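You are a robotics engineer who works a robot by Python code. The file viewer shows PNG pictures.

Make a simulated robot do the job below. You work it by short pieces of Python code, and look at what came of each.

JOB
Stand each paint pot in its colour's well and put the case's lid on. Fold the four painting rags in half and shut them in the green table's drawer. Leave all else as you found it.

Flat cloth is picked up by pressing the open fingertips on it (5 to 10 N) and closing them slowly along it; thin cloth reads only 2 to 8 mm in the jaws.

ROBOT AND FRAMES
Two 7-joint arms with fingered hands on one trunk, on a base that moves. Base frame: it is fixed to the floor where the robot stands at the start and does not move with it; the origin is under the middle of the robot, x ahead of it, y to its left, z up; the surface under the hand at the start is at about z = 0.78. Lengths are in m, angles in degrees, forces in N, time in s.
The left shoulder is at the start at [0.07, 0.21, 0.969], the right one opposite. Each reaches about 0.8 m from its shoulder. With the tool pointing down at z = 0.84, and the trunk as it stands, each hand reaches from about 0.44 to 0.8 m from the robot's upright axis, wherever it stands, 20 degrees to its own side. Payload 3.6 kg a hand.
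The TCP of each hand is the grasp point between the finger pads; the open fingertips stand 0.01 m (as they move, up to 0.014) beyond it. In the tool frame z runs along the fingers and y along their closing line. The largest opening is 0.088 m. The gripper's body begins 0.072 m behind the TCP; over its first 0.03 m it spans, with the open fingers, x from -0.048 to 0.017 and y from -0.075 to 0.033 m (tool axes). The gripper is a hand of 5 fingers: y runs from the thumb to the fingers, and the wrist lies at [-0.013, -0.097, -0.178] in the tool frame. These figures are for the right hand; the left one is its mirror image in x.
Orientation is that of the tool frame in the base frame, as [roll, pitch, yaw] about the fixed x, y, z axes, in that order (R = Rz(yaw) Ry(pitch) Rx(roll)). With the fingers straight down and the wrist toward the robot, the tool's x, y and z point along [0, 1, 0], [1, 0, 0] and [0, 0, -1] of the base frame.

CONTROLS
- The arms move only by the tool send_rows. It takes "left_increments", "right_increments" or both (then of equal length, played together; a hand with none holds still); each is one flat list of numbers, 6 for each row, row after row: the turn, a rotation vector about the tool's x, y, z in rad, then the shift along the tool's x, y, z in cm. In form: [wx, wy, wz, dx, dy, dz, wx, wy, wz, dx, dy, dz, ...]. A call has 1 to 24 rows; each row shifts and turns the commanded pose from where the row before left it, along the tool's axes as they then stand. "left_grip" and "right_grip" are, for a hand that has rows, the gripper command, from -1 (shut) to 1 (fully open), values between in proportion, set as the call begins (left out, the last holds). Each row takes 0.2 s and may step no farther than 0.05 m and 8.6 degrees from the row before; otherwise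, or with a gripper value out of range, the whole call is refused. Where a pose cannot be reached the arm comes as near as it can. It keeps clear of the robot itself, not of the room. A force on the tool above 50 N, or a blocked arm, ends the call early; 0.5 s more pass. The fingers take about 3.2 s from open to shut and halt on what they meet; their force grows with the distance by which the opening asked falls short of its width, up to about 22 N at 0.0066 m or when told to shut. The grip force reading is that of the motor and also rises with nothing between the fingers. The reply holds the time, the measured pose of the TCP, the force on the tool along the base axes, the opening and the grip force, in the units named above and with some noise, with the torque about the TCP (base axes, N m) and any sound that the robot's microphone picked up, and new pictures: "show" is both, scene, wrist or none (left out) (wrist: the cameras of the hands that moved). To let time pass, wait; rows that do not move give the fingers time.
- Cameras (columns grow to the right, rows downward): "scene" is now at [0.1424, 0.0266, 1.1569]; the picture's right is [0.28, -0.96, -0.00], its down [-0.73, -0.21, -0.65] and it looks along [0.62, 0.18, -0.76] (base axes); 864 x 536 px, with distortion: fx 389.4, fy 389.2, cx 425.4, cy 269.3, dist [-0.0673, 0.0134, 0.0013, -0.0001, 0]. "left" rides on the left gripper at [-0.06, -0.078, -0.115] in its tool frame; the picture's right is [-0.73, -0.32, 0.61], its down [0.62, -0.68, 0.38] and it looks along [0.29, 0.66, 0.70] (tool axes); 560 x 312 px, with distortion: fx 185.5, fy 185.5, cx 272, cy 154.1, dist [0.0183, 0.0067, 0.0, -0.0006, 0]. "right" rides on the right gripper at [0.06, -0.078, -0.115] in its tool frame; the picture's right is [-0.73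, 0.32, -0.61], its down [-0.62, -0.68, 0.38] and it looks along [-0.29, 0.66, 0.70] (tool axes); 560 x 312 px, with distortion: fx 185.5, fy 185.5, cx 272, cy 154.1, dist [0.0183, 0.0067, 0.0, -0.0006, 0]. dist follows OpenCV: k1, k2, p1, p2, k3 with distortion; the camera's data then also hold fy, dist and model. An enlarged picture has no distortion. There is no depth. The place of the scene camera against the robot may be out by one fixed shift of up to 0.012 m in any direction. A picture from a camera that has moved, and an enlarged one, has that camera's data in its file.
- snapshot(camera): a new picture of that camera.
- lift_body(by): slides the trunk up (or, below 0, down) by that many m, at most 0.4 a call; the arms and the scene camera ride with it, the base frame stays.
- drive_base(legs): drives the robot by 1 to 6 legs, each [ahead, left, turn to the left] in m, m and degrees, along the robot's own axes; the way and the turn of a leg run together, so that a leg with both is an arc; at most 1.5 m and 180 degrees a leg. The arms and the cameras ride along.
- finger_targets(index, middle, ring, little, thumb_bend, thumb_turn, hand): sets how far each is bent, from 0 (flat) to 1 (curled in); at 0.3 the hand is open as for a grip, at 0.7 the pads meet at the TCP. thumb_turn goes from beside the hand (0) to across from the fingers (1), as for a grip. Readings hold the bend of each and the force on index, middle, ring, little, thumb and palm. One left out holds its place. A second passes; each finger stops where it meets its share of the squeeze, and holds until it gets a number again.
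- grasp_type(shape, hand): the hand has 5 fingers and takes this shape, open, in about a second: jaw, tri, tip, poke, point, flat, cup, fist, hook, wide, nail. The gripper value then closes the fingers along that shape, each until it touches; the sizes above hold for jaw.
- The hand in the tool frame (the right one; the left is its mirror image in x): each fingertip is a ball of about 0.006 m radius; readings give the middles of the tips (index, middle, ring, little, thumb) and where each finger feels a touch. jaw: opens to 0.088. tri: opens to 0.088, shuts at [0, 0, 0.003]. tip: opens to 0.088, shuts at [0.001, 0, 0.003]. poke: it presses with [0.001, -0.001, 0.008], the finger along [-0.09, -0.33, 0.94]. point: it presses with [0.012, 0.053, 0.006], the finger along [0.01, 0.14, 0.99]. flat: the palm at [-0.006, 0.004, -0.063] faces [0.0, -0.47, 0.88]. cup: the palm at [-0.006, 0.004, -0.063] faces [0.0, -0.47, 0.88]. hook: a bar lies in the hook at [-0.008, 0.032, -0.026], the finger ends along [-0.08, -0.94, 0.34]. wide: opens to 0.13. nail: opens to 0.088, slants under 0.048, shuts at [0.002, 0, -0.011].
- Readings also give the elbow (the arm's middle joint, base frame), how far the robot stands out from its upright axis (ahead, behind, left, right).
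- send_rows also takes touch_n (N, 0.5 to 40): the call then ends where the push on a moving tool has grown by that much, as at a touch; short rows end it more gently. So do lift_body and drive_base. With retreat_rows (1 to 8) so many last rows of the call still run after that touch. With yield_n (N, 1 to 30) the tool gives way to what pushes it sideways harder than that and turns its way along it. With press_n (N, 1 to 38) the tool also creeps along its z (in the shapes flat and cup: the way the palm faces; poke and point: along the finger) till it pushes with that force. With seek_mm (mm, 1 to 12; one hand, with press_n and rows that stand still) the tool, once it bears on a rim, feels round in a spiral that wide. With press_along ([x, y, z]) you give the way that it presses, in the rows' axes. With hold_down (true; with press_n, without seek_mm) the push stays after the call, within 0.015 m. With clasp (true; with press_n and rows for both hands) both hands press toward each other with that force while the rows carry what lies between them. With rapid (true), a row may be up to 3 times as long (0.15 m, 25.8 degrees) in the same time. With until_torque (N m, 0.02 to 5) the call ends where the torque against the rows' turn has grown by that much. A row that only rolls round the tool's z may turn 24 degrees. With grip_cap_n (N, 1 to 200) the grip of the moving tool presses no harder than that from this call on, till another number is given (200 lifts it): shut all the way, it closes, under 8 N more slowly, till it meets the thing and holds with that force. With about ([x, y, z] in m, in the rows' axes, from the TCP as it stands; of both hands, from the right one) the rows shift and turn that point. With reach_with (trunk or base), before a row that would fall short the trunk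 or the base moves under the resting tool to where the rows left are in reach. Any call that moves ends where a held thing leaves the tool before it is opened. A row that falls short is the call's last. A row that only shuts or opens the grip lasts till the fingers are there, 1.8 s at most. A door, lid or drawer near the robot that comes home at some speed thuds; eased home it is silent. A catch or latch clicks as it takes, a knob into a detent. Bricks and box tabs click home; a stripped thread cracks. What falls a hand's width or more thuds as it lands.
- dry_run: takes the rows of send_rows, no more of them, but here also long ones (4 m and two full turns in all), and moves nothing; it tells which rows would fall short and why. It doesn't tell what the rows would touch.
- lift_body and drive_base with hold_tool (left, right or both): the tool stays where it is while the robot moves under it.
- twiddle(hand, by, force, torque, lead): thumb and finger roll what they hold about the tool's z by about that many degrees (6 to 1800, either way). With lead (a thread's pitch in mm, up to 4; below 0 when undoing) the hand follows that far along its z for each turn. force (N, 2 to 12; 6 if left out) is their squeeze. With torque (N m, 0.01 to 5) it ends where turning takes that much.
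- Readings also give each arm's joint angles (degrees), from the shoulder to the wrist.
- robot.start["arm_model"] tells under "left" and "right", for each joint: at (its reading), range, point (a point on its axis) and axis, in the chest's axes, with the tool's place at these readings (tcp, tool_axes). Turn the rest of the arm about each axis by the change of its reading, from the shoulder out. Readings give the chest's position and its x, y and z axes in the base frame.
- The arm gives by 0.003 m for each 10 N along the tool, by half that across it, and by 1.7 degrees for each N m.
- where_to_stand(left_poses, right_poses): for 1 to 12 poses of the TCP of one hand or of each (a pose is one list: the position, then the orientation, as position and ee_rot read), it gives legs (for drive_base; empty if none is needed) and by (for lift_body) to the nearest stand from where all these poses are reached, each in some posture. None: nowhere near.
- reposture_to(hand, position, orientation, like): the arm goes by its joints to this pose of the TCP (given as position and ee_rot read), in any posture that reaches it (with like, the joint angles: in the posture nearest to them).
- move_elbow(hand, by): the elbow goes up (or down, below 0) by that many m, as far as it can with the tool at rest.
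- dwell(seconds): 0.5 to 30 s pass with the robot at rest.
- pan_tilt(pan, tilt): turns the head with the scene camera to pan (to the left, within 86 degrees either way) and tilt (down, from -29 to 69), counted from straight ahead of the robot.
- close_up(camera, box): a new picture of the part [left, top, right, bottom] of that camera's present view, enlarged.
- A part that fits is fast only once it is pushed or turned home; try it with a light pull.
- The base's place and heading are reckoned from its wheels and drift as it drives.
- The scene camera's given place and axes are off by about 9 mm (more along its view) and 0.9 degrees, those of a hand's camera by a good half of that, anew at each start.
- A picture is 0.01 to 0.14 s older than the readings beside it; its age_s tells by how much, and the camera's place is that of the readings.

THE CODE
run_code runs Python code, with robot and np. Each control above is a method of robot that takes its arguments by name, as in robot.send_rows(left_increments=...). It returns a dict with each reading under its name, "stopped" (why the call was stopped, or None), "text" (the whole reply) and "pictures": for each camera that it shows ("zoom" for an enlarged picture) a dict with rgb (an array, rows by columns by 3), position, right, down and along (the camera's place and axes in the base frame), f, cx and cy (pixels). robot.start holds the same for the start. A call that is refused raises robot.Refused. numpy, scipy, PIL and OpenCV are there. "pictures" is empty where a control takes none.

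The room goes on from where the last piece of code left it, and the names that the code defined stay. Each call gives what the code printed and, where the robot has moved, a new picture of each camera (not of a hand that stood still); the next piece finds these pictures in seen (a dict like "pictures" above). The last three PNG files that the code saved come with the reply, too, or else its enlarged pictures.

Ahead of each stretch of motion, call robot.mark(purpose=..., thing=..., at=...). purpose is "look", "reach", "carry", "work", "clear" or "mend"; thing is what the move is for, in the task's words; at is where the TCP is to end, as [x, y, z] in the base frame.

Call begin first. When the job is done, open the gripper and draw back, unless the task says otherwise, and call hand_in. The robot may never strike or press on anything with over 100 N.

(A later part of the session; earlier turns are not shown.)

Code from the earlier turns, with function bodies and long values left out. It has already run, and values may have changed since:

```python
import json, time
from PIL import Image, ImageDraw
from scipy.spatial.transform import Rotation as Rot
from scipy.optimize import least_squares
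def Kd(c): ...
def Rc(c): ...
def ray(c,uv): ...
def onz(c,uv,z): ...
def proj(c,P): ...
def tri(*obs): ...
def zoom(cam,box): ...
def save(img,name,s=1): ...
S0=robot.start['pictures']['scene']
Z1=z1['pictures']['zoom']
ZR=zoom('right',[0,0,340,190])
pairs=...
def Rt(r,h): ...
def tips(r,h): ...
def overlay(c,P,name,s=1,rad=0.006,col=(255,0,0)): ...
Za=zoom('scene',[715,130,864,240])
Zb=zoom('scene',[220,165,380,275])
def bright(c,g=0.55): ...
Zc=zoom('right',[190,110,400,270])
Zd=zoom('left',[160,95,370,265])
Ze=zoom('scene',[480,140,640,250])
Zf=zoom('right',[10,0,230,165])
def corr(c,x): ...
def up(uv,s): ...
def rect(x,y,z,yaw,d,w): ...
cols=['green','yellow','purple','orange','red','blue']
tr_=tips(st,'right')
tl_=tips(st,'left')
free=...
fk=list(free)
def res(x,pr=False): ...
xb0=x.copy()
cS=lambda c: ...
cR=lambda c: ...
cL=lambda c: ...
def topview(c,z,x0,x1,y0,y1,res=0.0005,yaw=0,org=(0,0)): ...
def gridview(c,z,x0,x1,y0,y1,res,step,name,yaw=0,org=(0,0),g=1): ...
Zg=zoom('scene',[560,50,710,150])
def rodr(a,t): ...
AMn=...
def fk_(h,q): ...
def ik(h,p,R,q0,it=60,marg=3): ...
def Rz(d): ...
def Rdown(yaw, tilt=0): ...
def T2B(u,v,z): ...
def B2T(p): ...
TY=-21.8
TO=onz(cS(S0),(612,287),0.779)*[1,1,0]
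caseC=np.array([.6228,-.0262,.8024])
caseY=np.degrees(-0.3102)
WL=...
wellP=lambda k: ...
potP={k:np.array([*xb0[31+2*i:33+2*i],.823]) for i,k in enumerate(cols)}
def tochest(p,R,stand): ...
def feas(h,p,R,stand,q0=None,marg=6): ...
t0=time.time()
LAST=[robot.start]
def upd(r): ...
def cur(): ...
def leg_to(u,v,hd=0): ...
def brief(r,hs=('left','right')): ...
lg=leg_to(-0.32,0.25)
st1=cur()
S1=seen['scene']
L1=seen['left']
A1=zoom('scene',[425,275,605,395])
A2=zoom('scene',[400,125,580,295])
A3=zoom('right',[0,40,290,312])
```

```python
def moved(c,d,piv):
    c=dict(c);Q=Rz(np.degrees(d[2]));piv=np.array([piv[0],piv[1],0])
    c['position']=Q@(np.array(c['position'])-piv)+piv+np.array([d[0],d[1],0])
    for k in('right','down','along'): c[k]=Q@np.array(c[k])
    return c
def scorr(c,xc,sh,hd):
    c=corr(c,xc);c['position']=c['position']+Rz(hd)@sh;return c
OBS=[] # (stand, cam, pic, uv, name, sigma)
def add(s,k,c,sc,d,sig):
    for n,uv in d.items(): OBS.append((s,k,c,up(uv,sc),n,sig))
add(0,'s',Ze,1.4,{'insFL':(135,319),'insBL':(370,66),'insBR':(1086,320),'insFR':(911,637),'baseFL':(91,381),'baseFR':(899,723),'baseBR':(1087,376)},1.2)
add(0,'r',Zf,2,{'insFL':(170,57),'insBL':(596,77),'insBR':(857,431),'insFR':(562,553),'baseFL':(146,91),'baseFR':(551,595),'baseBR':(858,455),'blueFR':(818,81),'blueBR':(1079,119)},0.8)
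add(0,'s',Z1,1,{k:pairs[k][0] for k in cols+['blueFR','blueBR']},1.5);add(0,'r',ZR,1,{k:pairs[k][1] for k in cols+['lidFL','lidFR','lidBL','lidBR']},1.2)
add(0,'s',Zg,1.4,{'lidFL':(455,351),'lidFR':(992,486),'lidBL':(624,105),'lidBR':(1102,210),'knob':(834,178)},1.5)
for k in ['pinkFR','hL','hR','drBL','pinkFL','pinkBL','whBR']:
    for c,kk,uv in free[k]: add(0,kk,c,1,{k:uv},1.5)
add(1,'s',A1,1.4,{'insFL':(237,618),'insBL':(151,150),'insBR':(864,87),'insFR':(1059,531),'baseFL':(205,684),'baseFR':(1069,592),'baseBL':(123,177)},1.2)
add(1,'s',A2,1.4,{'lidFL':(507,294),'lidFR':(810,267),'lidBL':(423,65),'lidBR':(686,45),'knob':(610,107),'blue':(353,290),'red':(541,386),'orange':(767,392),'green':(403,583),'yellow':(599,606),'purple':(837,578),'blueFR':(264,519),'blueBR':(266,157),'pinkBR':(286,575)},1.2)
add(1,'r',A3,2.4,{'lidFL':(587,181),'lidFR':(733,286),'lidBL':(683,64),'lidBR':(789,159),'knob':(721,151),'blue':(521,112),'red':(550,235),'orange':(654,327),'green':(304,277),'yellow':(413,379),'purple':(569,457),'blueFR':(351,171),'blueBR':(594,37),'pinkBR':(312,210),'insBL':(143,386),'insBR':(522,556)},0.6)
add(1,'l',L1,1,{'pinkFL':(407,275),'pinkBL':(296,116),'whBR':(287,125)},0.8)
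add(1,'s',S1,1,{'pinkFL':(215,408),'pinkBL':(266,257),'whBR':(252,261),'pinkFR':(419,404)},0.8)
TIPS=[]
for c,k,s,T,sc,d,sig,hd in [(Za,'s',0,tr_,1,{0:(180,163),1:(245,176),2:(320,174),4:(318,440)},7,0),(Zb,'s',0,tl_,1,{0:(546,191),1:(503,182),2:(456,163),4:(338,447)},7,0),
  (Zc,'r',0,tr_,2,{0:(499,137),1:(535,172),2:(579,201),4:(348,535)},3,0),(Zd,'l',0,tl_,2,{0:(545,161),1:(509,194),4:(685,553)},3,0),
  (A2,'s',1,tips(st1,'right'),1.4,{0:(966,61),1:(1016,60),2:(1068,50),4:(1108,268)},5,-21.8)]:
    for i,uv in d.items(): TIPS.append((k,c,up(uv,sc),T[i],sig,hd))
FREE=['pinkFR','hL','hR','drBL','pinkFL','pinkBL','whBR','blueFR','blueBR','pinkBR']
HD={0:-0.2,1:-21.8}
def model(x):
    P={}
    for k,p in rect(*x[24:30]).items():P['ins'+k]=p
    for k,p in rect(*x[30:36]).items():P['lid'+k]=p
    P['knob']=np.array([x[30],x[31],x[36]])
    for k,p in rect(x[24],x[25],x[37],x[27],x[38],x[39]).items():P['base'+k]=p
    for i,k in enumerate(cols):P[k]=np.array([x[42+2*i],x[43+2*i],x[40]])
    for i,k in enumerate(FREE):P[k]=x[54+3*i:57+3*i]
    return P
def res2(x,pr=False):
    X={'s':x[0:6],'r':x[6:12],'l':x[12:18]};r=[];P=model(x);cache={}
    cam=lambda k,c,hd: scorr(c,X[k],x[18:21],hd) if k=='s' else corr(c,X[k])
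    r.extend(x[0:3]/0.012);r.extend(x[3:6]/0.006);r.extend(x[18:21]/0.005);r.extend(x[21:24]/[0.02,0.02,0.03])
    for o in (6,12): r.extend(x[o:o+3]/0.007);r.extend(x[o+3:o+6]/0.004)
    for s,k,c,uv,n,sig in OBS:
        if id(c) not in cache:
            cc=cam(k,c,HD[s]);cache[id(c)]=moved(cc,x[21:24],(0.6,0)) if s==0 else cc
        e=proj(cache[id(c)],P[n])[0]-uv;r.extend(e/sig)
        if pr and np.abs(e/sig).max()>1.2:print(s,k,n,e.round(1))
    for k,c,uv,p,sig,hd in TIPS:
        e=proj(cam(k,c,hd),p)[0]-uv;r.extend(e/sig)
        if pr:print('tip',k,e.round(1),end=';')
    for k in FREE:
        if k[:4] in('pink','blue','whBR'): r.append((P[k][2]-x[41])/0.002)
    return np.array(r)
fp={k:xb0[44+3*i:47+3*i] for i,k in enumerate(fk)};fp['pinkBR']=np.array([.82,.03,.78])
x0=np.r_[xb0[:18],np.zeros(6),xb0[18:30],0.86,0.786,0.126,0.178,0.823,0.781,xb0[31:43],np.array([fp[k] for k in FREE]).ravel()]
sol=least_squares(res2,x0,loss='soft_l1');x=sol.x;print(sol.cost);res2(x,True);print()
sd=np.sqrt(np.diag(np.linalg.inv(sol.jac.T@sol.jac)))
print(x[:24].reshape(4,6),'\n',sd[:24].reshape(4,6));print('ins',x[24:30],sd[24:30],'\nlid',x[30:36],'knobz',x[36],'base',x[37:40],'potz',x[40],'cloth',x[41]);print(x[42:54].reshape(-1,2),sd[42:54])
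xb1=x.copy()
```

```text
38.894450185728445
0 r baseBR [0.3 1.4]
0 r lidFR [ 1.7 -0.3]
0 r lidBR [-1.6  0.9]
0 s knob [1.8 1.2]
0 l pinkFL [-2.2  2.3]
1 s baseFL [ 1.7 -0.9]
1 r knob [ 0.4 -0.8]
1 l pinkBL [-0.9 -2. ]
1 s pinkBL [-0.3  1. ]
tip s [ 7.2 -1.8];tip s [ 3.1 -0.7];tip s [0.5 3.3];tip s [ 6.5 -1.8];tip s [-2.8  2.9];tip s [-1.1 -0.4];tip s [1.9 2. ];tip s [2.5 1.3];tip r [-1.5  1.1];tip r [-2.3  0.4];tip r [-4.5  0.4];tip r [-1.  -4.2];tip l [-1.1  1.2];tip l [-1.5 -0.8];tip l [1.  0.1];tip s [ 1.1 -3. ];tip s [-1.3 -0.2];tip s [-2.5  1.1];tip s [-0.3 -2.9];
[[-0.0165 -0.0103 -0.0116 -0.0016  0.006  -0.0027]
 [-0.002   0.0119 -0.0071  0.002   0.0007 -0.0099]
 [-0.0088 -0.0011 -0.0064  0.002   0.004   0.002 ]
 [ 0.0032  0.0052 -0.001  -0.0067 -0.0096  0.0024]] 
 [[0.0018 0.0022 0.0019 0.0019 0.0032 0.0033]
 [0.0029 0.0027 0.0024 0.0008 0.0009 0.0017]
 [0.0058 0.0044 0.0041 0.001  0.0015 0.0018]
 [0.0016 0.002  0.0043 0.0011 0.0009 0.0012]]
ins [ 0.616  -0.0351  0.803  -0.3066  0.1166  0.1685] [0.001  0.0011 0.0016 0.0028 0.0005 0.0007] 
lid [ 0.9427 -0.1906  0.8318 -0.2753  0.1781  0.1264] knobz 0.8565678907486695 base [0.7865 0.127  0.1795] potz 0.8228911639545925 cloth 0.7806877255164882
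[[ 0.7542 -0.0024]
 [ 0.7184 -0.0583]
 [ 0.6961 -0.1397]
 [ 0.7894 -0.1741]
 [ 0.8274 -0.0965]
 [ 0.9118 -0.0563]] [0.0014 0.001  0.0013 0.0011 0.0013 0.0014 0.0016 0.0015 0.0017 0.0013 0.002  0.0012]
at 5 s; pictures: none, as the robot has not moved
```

```python
CAL={'scene':xb1[:6].copy(),'right':xb1[6:12].copy(),'left':xb1[12:18].copy()};SH=xb1[18:21].copy()
cS=lambda c:scorr(c,CAL['scene'],SH,cur()['robot x, y, heading'][2])
caseC=xb1[24:27].copy();caseY=np.degrees(xb1[27]);potP={k:np.array([*xb1[42+2*i:44+2*i],xb1[40]]) for i,k in enumerate(cols)}
TO=TO+np.array([xb1[21],xb1[22],0])
from scipy.spatial.transform import Slerp
def pose(h,r=None):
    r=r or cur();return np.array(r[h+'_position'],float),Rt(r,h)
def dense(p0,R0,wps,blend=0.03):
    """polyline with rounded corners; wps: list of (p,R[,blend])"""
    P=[np.array(p0)]+[np.array(w[0],float) for w in wps];Rs=Rot.from_matrix([R0]+[w[1] for w in wps]);B=[0]+[w[2] if len(w)>2 else blend for w in wps]
    n=len(P);sl=Slerp(np.arange(n),Rs);Ls=[max(np.linalg.norm(P[i+1]-P[i]),1e-6) for i in range(n-1)]
    f=lambda s:np.array([np.interp(s,np.arange(n),[p[k] for p in P]) for k in range(3)])
    pts=[];ss=[];s0=0
    for i in range(1,n):
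        if i<n-1 and B[i]>0:
            a=min(B[i]/Ls[i-1],0.5 if i>1 else 0.9);b=min(B[i]/Ls[i],0.5 if i<n-2 else 0.9);a=min(a,i-s0)
            for s in np.linspace(s0,i-a,30,endpoint=False):pts.append(f(s));ss.append(s)
            for t in np.linspace(0,1,20,endpoint=False):
                pts.append((1-t)**2*f(i-a)+2*t*(1-t)*P[i]+t*t*f(i+b));ss.append((1-t)**2*(i-a)+2*t*(1-t)*i+t*t*(i+b))
            s0=i+b
        else:
            for s in np.linspace(s0,i,30,endpoint=False):pts.append(f(s));ss.append(s)
            s0=i
    pts.append(P[-1]);ss.append(n-1);return np.array(pts),np.array(ss),sl
def plan(p0,R0,wps,step=0.04,ang=7,n=None,blend=0.03,ease=True):
    pts,ss,sl=dense(p0,R0,wps,blend);Rs=sl(ss)
    d=np.maximum(np.linalg.norm(np.diff(pts,axis=0),axis=1)/step,np.degrees((Rs[:-1].inv()*Rs[1:]).magnitude())/ang)+1e-9
    c=np.r_[0,np.cumsum(d)];L=c[-1]
    if n is None: n=max(1,int(np.ceil(L+(1.0 if ease and L>1 else 0))))
    w=np.ones(n)
    if ease and n>=3: w[0]=0.6;w[-1]=0.4
    t=np.cumsum(w)/w.sum()*L
    return [(np.array([np.interp(a,c,pts[:,k]) for k in range(3)]),sl(min(np.interp(a,c,ss),ss[-1])).as_matrix()) for a in t]
def torows(p0,R0,seq):
    out=[];p,R=p0,R0
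    for q,Q in seq:
        out+=list(Rot.from_matrix(R.T@Q).as_rotvec())+list(100*R.T@(q-p));p,R=q,Q
    return [float(a) for a in out]
def mk(wd,hold=0,**kw):
    ps={h:pose(h) for h in wd};n=kw.pop('n',None) or max(len(plan(*ps[h],wd[h],**kw)) for h in wd)
    return {h+'_increments':torows(*ps[h],plan(*ps[h],wd[h],n=n,**kw))+[0.]*6*hold for h in wd}
def go(wd,grip=None,step=0.04,ang=7,blend=0.03,n=None,hold=0,ease=True,dry=False,**kw):
    a=mk(wd,hold=hold,step=step,ang=ang,blend=blend,n=n,ease=ease)
    if dry: return robot.dry_run(**a)['text']
    if grip is not None:
        for h in wd: a[h+'_grip']=float(grip[h] if isinstance(grip,dict) else grip)
    r=upd(robot.send_rows(**a,**kw))
    if r['stopped']: print('STOPPED',r['stopped'])
    return r
def gv(w): return w/0.088*2-1
def mark(p,t,at): robot.mark(purpose=p,thing=t,at=[round(float(a),4) for a in at])
def atz(p,z): return np.array([p[0],p[1],z])
YP=TY+20
mark('reach','purple paint pot',atz(potP['purple'],0.815))
upd(robot.grasp_type(shape='tri',hand='right'));print(cur()['right_fingertips'],cur()['right_bend'])
w={'right':[(atz(potP['purple'],0.85),Rdown(YP))]}
print(go(w,dry=True))
r=go(w,grip=gv(0.058),show='both');brief(r,['right']);print(r['right_position'],r['right_fingertips'])
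```

```text
[[0.0073, 0.0483, 0.0019], [-0.0074, 0.05, 0.0028], [-0.0213, -0.0065, -0.0419], [-0.0309, -0.0071, -0.0468], [0.0003, -0.0499, 0.0006]] [0.31, 0.3, 0.92, 0.93, 0.3, 0.97]
every row is in reach
right fingertips at the last pose, as now bent (base frame): [[0.744, -0.135, 0.849], [0.745, -0.149, 0.848], [0.688, -0.162, 0.892], [0.686, -0.171, 0.898], [0.645, -0.138, 0.849]]
t 8.8 stopped None base [0.2664, 0.2374, -21.8] chest [0.2666, 0.2381, 1.0487]
  right T [0.2206 0.0595 0.8507] rot [-179.8, -0.1, 88.1] F [0.9, 0.0, -0.1] w 0.0588 g 0.0 ff [0.0, 0.0, 0.1, 0.0, 0.0, 0.1] q [112.3, 53.8, -121.5, 111.8, -110.5, 44.5, -131.5]
[0.6947, -0.1401, 0.8507] [[0.0074, 0.0354, 0.0039], [-0.0063, 0.0349, 0.0034], [-0.0207, -0.0065, -0.0456], [-0.0311, -0.0074, -0.0525], [0.0002, -0.0357, 0.0029]]
at 9 s; pictures: scene, right
```

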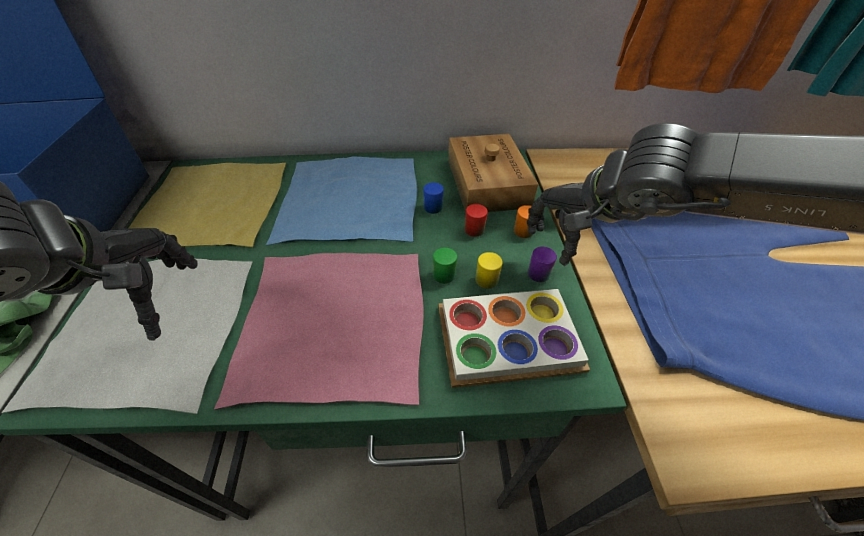

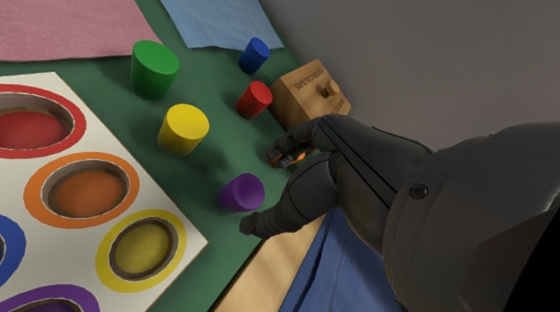

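```python
def circ(c,r,n=40):
    t=np.linspace(0,2*np.pi,n);return np.array(c)+np.c_[r*np.cos(t),r*np.sin(t),0*t]
def drawl(c,lines,name,s=2,g=0.8,balls=()):
    im=Image.fromarray(bright(c,g)['rgb']);im=im.resize((int(im.width*s),int(im.height*s)),Image.LANCZOS);d=ImageDraw.Draw(im)
    for Ln in lines:
        Ln=np.array(Ln)
        if ((Ln-c['position'])@c['along']).min()<0.01: continue
        uv=(proj(c,Ln)+0.5)*s-0.5;d.line([tuple(a) for a in uv],fill=(0,255,255),width=1)
    for p in balls:
        u,v=(proj(c,p)[0]+0.5)*s-0.5; r=s*c['f']*0.006/((p-c['position'])@c['along']);d.ellipse([u-r,v-r,u+r,v+r],outline=(255,0,0))
    im.save(name)
def modl(): return [circ(potP[k],0.0172) for k in potP]+[circ(wellP(k),0.0255) for k in WL]
B1=zoom('right',[20,30,340,300]);st2=cur()
drawl(cR(B1),modl(),'a.png',2.4,balls=tips(cur(),'right')[[0,1,4]])
B2=zoom('scene',[420,180,620,330]);drawl(cS(B2),modl(),'b.png',1.4,balls=tips(cur(),'right')[[0,1,4]])
```

```text
at 9 s; pictures: a.png, b.png
```

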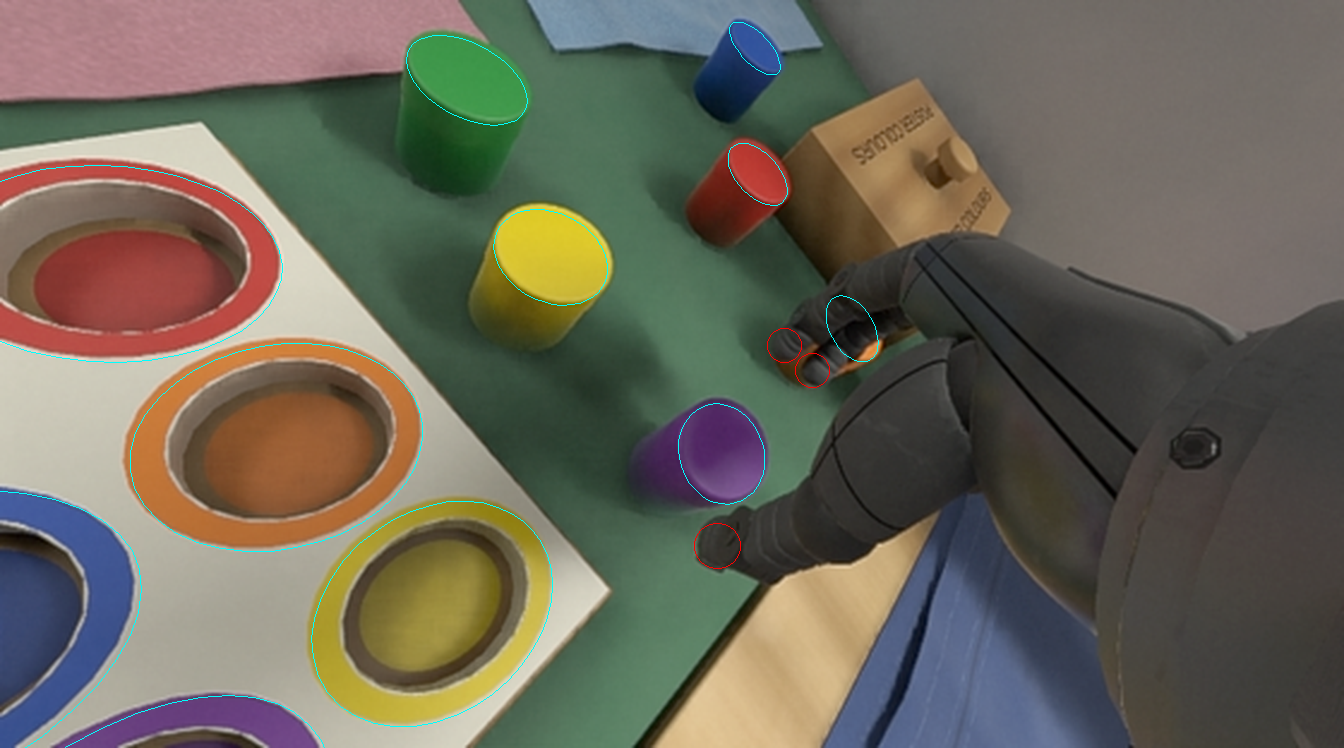

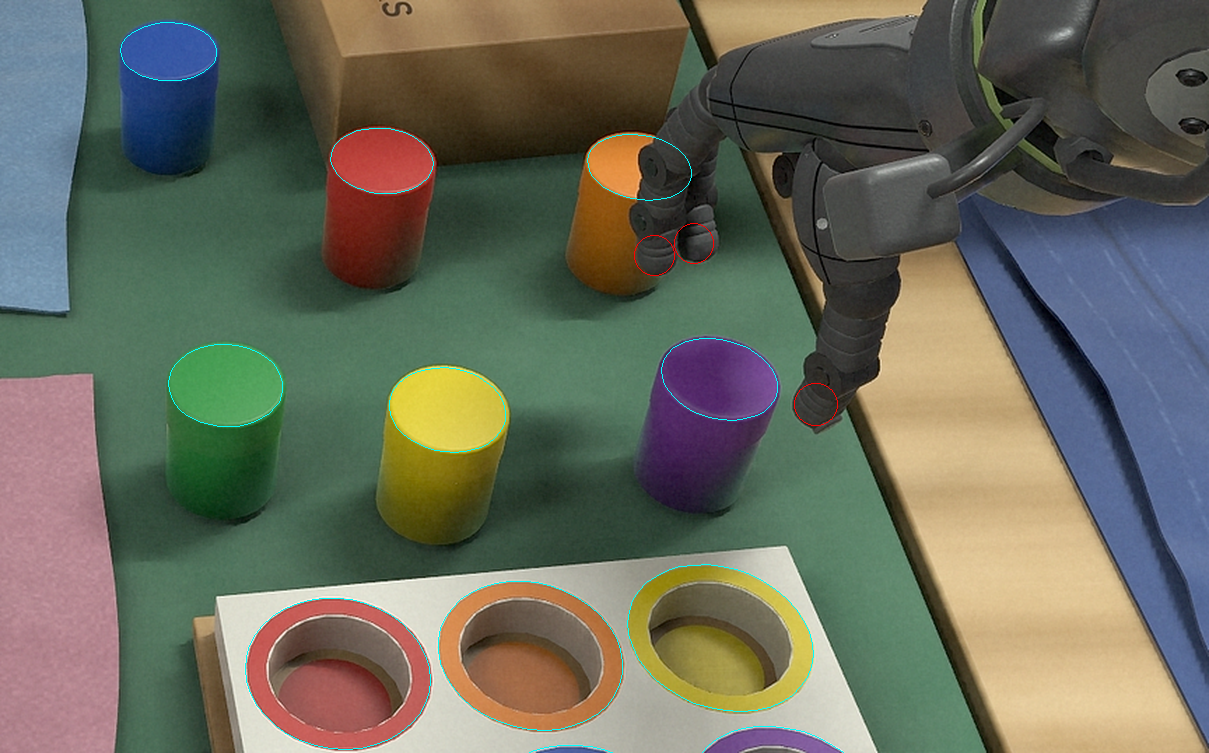

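```python
ZG=0.815
def still(hs,n=1): return {h+'_increments':[0.]*6*n for h in hs}
def grip(hs,g,n=1,**kw):
    r=upd(robot.send_rows(**still(hs,n),**{h+'_grip':float(g) for h in hs},**kw))
    if r['stopped']: print('STOPPED',r['stopped'])
    return r
def potoff(r):
    T=np.array(r['right_fingertips'])[[0,1,4],:2]
    s=least_squares(lambda x:np.linalg.norm(T-x[:2],axis=1)-x[2],[0,0,0.023]).x;return s
go({'right':[(atz(potP['purple'],ZG),Rdown(YP))]},step=0.02)
r=grip(['right'],-1,grip_cap_n=8);brief(r,['right']);print(r['right_position'],r['right_fingertips'],potoff(r))
```

```text
t 11.9 stopped None base [0.2664, 0.2374, -21.8] chest [0.2667, 0.2381, 1.0487]
  right T [0.2217 0.0609 0.8146] rot [179.8, 0.2, 88.1] F [-0.3, -0.1, 0.1] w 0.0292 g 8.2 ff [4.3, 3.4, 0.1, 0.0, 7.8, 0.1] q [107.1, 52.9, -122.1, 111.0, -118.0, 41.8, -126.9]
[0.6962, -0.1392, 0.8146] [[0.0076, 0.0185, 0.0045], [-0.0075, 0.0198, 0.0037], [-0.0215, -0.0055, -0.0511], [-0.0298, -0.0057, -0.0566], [0.0002, -0.0229, 0.0019]] [-0.0017 -0.0012  0.0218]
at 12 s; pictures: scene, right
```

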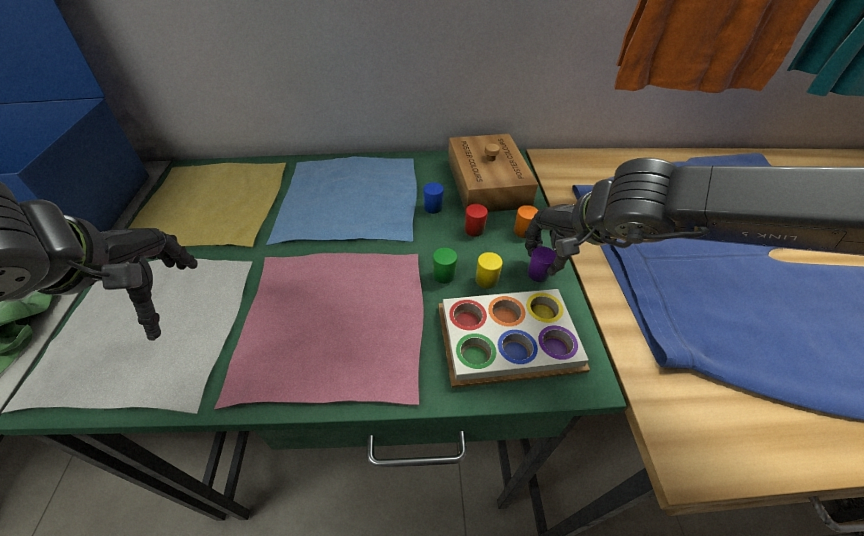

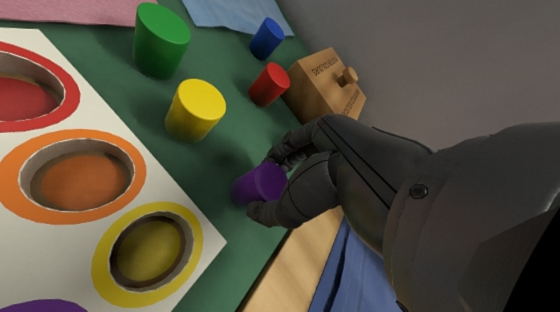

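```python
def potoff(r):
    T=np.array(r['right_fingertips'])[[0,1,4],:2];return np.array([0,(T[:2,1].mean()+0.0013+T[2,1])/2,0])
off=potoff(cur());print(off)
YW=TY+28;Rw=Rdown(YW);tw=atz(wellP('purple'),0)-Rw@off;p0,R0_=pose('right')
mark('carry','purple paint pot',atz(tw,0.8235))
w={'right':[(atz(p0,0.868),R0_),(atz(tw,0.868),Rw),(atz(tw,0.847),Rw)]}
print(go(w,dry=True))
r=go(w,step=0.03,blend=0.02,hold=1);brief(r,['right']);print(np.array(r['right_position'])-atz(tw,0.847),potoff(r))
def heldpot(r,off):
    p,R=pose('right',r);return [circ(p+R@(off+[0,0,-0.0083]),0.0172),circ(p+R@(off+[0,0,0.0366]),0.0165)]
B3=zoom('right',[140,100,380,280]);drawl(cR(B3),modl()+heldpot(r,off),'a.png',2.4)
B4=zoom('scene',[480,270,620,390]);drawl(cS(B4),modl()+heldpot(r,off),'b.png',1.4)
```

```text
[ 0.     -0.0012  0.    ]
every row is in reach
right fingertips at the last pose, as now bent (base frame): [[0.593, -0.071, 0.843], [0.594, -0.084, 0.844], [0.571, -0.101, 0.898], [0.572, -0.11, 0.903], [0.552, -0.082, 0.845]]
t 14.1 stopped None base [0.2664, 0.2374, -21.8] chest [0.2663, 0.2382, 1.049]
  right T [0.086  0.0708 0.8477] rot [-179.9, 0.1, 96.3] F [0.3, -0.2, -0.3] w 0.0292 g 7.9 ff [4.2, 3.6, 0.0, 0.0, 7.7, 0.1] q [116.2, 69.7, -124.2, 140.6, -121.5, 51.3, -126.4]
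[-0.0006 -0.001   0.0007] [ 0.     -0.0018  0.    ]
at 14 s; pictures: scene, right, a.png, b.png
```

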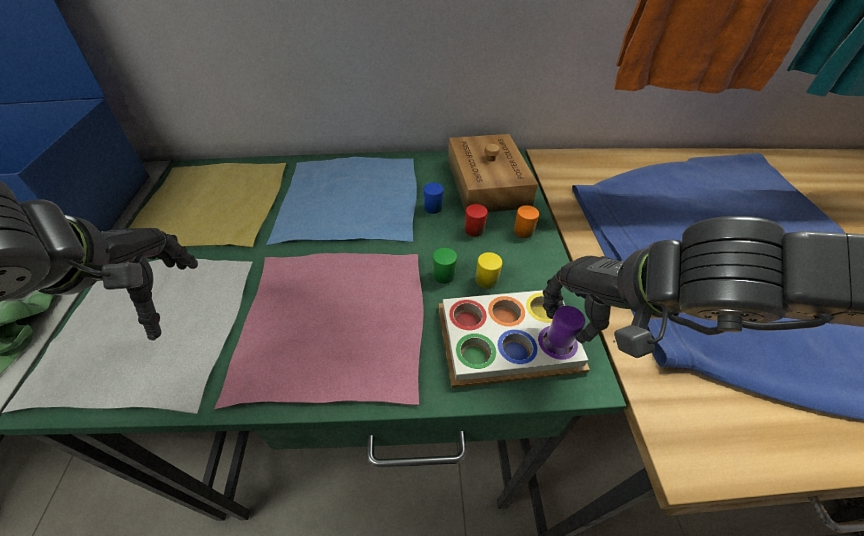

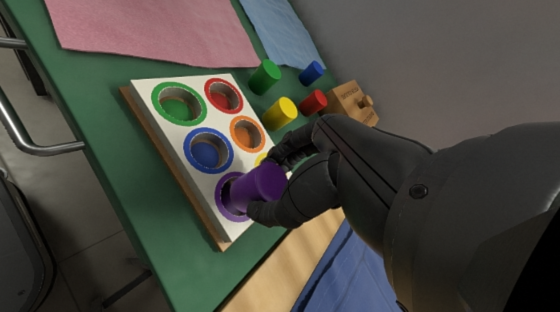

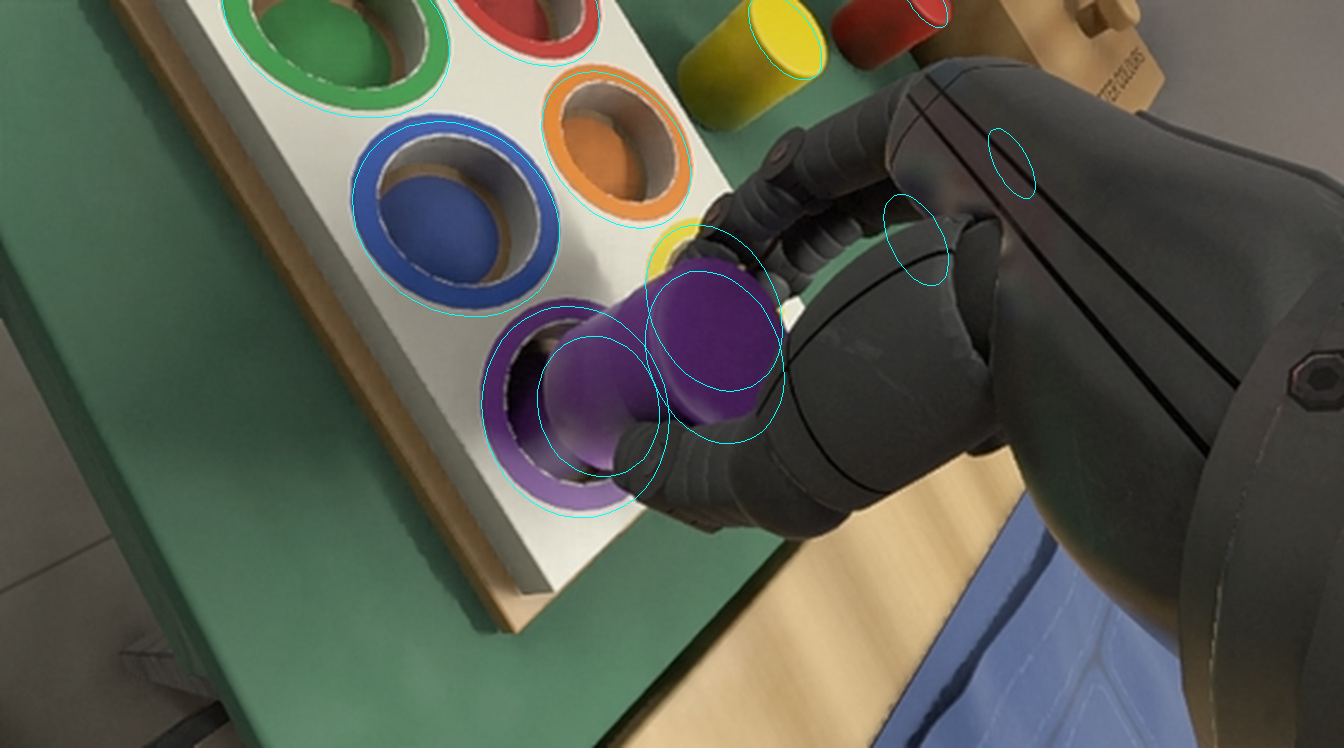

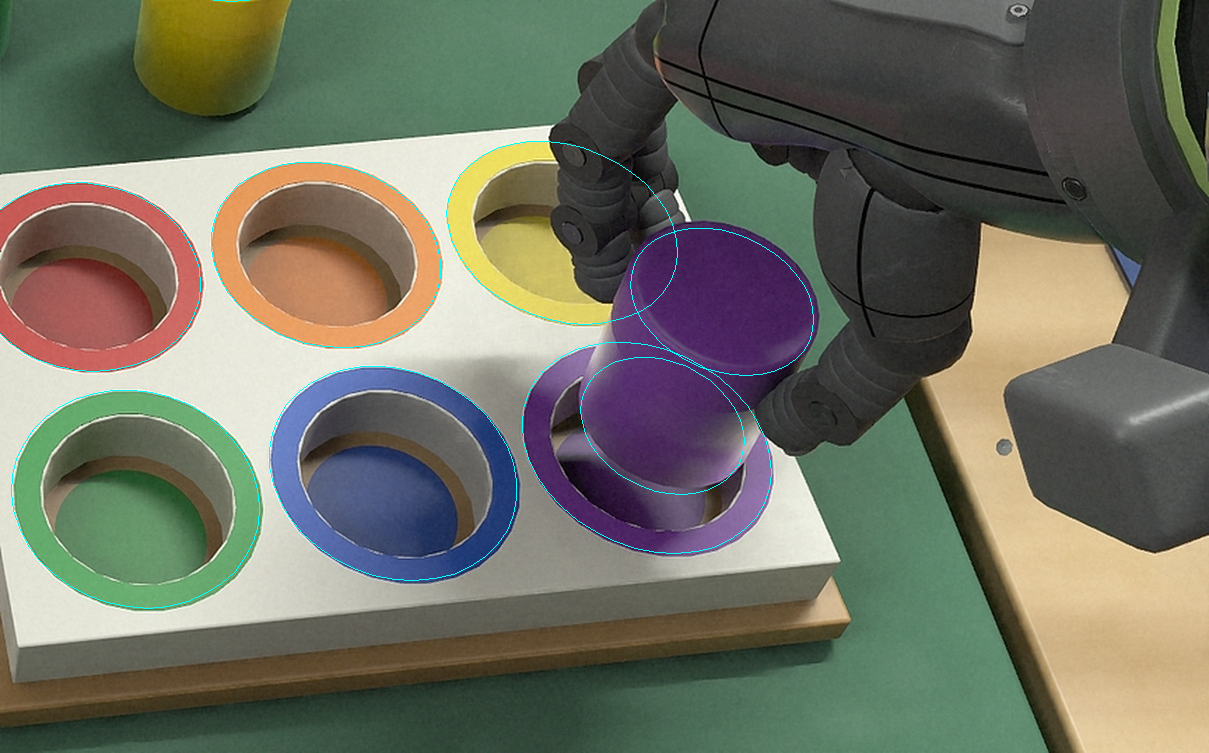

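```python
r=go({'right':[(atz(tw,0.8215),Rw)]},step=0.008,touch_n=3.5);brief(r,['right']);print(np.array(r['right_position'])-atz(tw,0),r['right_fingertips'])
```

```text
t 15.7 stopped None base [0.2664, 0.2374, -21.8] chest [0.2658, 0.2384, 1.0491]
  right T [0.0869 0.0723 0.8232] rot [179.8, -0.3, 96.4] F [-0.6, 0.1, 2.9] w 0.0294 g 8.2 ff [4.0, 3.3, 0.0, 0.0, 7.7, 0.0] q [108.5, 69.6, -121.8, 139.5, -127.6, 50.1, -124.6]
[0.0008 0.     0.8232] [[0.0076, 0.0185, 0.0045], [-0.0075, 0.0174, 0.0032], [-0.0209, -0.0036, -0.0549], [-0.0309, -0.0038, -0.059], [0.0002, -0.0229, 0.0019]]
at 16 s; pictures: scene, right
```

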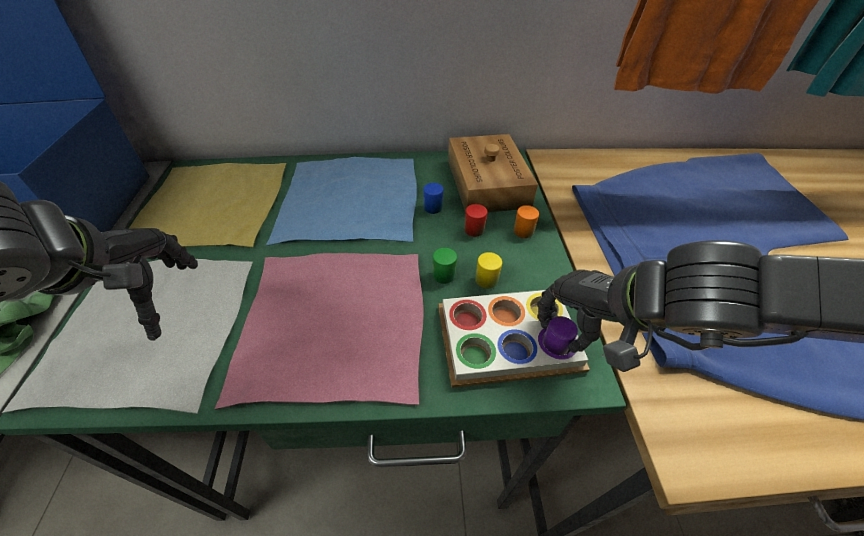

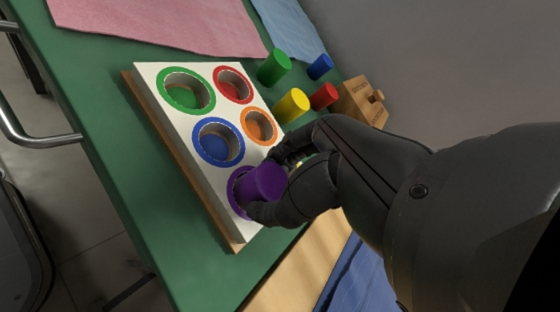

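```python
def release(k):
    p,R=pose('right');mark('clear',k+' paint pot',atz(p,0.858));grip(['right'],gv(0.046))
def fetch(k,yaw,zt=0.862):
    p,R=pose('right');Rp=Rdown(TY+yaw);t=atz(potP[k],ZG)-Rp@np.array([0,-0.0008,0])
    mark('reach',k+' paint pot',t)
    w={'right':[(atz(p,zt),R),(atz(t,zt),Rp),(t,Rp)]}
    d=go(w,dry=True,blend=0.02)
    assert d.startswith('every row'),d
    r=go(w,grip=gv(0.05),step=0.035,blend=0.02);print('at',np.array(r['right_position'])-t,r['right_wrist_force'],r['right_grip_width'])
    r=grip(['right'],-1,grip_cap_n=8);print('grip',r['right_grip_width'],r['right_finger forces'],potoff(r),r['right_wrist_force'])
    assert 0.025<r['right_grip_width']<0.036
def place(k,yaw,zc=0.868):
    off=potoff(cur())+[0,-0.0004,0];Rw=Rdown(TY+yaw);tw=atz(wellP(k),0)-Rw@off;p0,R0_=pose('right')
    mark('carry',k+' paint pot',atz(tw,0.8232))
    w={'right':[(atz(p0,zc),R0_),(atz(tw,zc),Rw),(atz(tw,0.845),Rw)]}
    d=go(w,dry=True,blend=0.015)
    assert d.startswith('every row'),d
    r=go(w,step=0.035,blend=0.015);print('hover',np.array(r['right_position'])-atz(tw,0.845),r['right_wrist_force'])
    r=go({'right':[(atz(tw,0.8218),Rw)]},step=0.008,touch_n=3.5);print('down',np.array(r['right_position'])-atz(tw,0),r['right_wrist_force'],r['right_joint angles'])
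    assert r['right_position'][2]<0.826
release('purple');fetch('green',15);place('green',25)
```

```text
at [ 0.0001  0.0001 -0.0004] [0.0, 0.1, 0.2] 0.0496
grip 0.0292 [4.6, 2.9, 0.0, 0.0, 7.6, 0.1] [ 0.     -0.0012  0.    ] [0.4, 0.1, 0.4]
hover [-0.0005 -0.0003  0.0007] [0.8, -0.1, -0.1]
STOPPED stopped in row 3 (right hand): the force on the tool changed by as much as was asked; the commanded pose now lies on the row's line, as far along as the tool got
down [-0.0002 -0.0004  0.8378] [0.4, -0.6, -0.8] [106.4, 43.5, -114.7, 139.5, -131.0, 63.2, -96.1]
Traceback (most recent call last):
  File "code19", line 22, in <module>
    release('purple');fetch('green',15);place('green',25)
                                        ~~~~~^^^^^^^^^^^^
  File "code19", line 21, in place
    assert r['right_position'][2]<0.826
           ^^^^^^^^^^^^^^^^^^^^^^^^^^^^
AssertionError
at 25 s; pictures: scene, right
```

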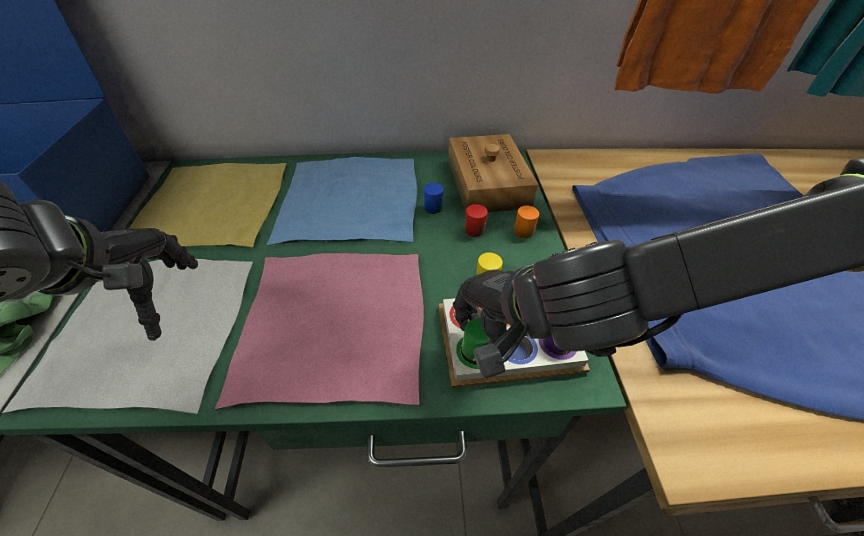

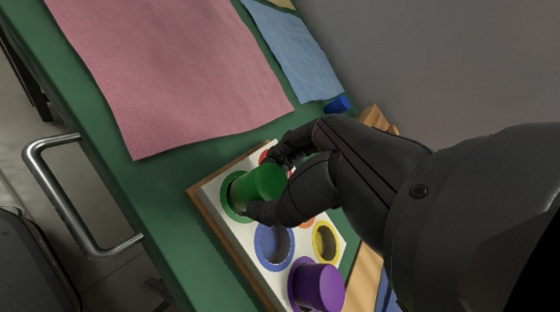

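```python
r=cur();off=potoff(r);print(r['text'])
B3=zoom('right',[170,120,350,290]);drawl(cR(B3),modl()+heldpot(r,off),'a.png',2.4)
B4=zoom('scene',[425,290,545,390]);drawl(cS(B4),modl()+heldpot(r,off),'b.png',1.4,g=0.6)
```

```text
t: 25.3
left_position: [0.7618, 0.3424, 0.8993]
left_ee_rot: [180.0, 0.0, 68.0]
left_wrist_force: [0.3, 0.0, 0.5]
left_ft_torque: [0.02, 0.06, 0.01]
left_grip_width: 0.0878
left_grasp_force: 0.0
left_shape: jaw
left_bend: [0.3, 0.3, 0.3, 0.3, 0.3, 0.97]
left_finger forces: [0.0, 0.0, 0.0, 0.0, 0.0, 0.0]
left_fingertips: [[-0.0047, 0.0484, 0.0023], [0.0089, 0.0502, 0.0028], [0.0219, 0.0504, 0.0003], [0.0363, 0.0479, -0.0158], [-0.0004, -0.0502, 0.0021]]
left_joint angles: [74.8, 83.6, -67.4, 138.0, 64.0, -74.8, 56.8]
left_elbow: [0.578, 0.665, 1.044]
right_position: [0.6076, 0.0248, 0.8378]
right_ee_rot: [-179.7, -0.2, 93.2]
right_wrist_force: [0.4, -0.6, -0.8]
right_ft_torque: [0.06, 0.03, 0.01]
right_grip_width: 0.0283
right_grasp_force: 8.2
right_shape: tri
right_bend: [0.58, 0.58, 1.0, 1.0, 0.56, 1.0]
right_finger forces: [5.1, 2.6, 0.0, 0.0, 7.7, 0.0]
right_fingertips: [[0.0082, 0.0195, 0.0038], [-0.0064, 0.0186, 0.003], [-0.0212, -0.0045, -0.0556], [-0.0312, -0.004, -0.0584], [0.0002, -0.0235, 0.003]]
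right_touch: [[0.0072, 0.0152, 0.002], [-0.0069, 0.0153, 0.0018], -, -, [0.0012, -0.0189, 0.0028]]
right_joint angles: [106.4, 43.5, -114.7, 139.5, -131.0, 63.2, -96.1]
right_elbow: [0.397, -0.248, 1.106]
right joints allow a turn about the tool's z of: [300.0, -40.0]
trunk travel left (down, up): [-0.585, 0.355]
robot x, y, heading: [0.2664, 0.2374, -21.8]
stands out: [0.49, 0.27, 0.58, 0.47]
chest position: [0.2665, 0.2386, 1.0493]
chest axes: [[0.9277, -0.3733, -0.002], [0.3733, 0.9277, -0.0007], [0.0021, -0.0001, 1.0]]
head pan, tilt: [-2.9, 47.0]
stopped in row 3 (right hand): the force on the tool changed by as much as was asked; the commanded pose now lies on the row's line, as far along as the tool got
at 25 s; pictures: a.png, b.png
```

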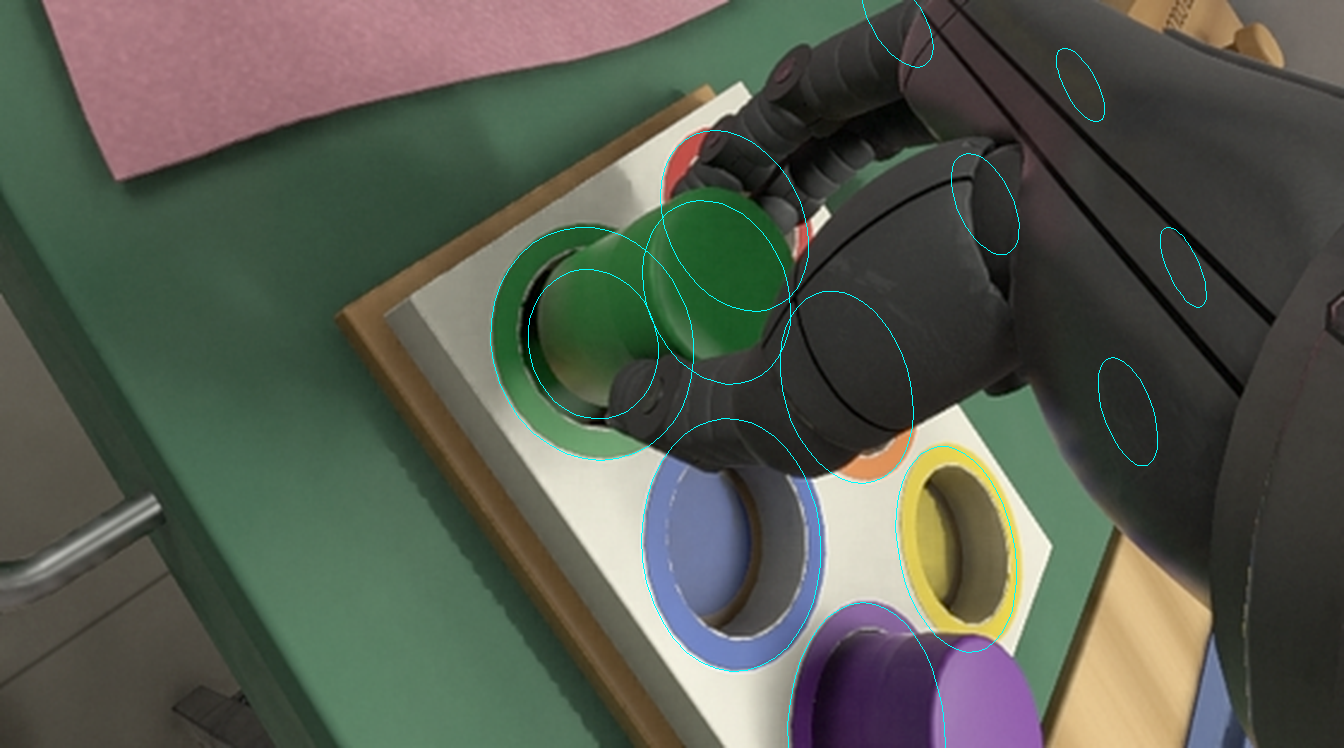

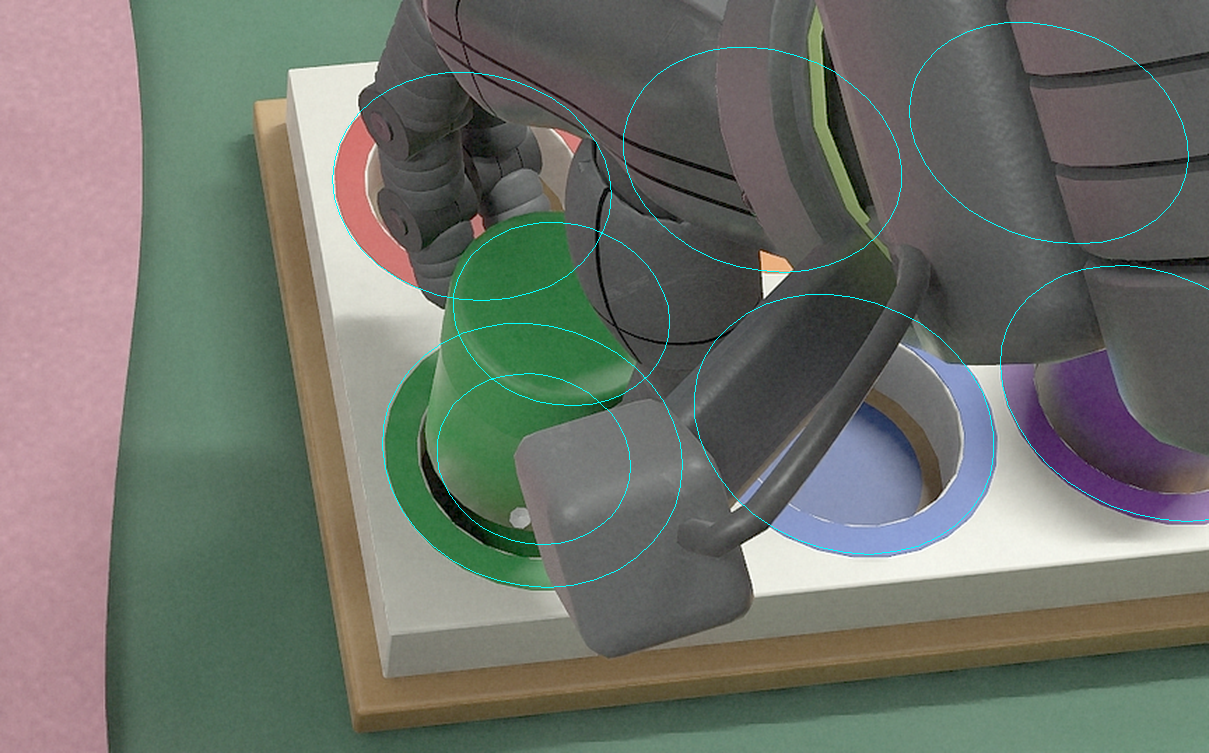

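```python
p,R=pose('right');t=p+R@np.array([-0.0008,-0.0023,0])
mark('carry','green paint pot',atz(t,0.8232))
r=go({'right':[(atz(t,p[2]+0.0005),R,0),(atz(t,0.8218),R)]},step=0.004,touch_n=3.5);print(np.array(r['right_position'])-atz(t,0),r['right_wrist_force'])
off=potoff(r)
B3=zoom('right',[170,120,350,290]);drawl(cR(B3),modl()+heldpot(r,off),'a.png',2.4)
```

```text
STOPPED stopped in row 6 (right hand): the force on the tool changed by as much as was asked; the commanded pose now lies on the row's line, as far along as the tool got
[0.0001 0.     0.8234] [0.0, -0.1, 0.7]
at 27 s; pictures: scene, right, a.png
```

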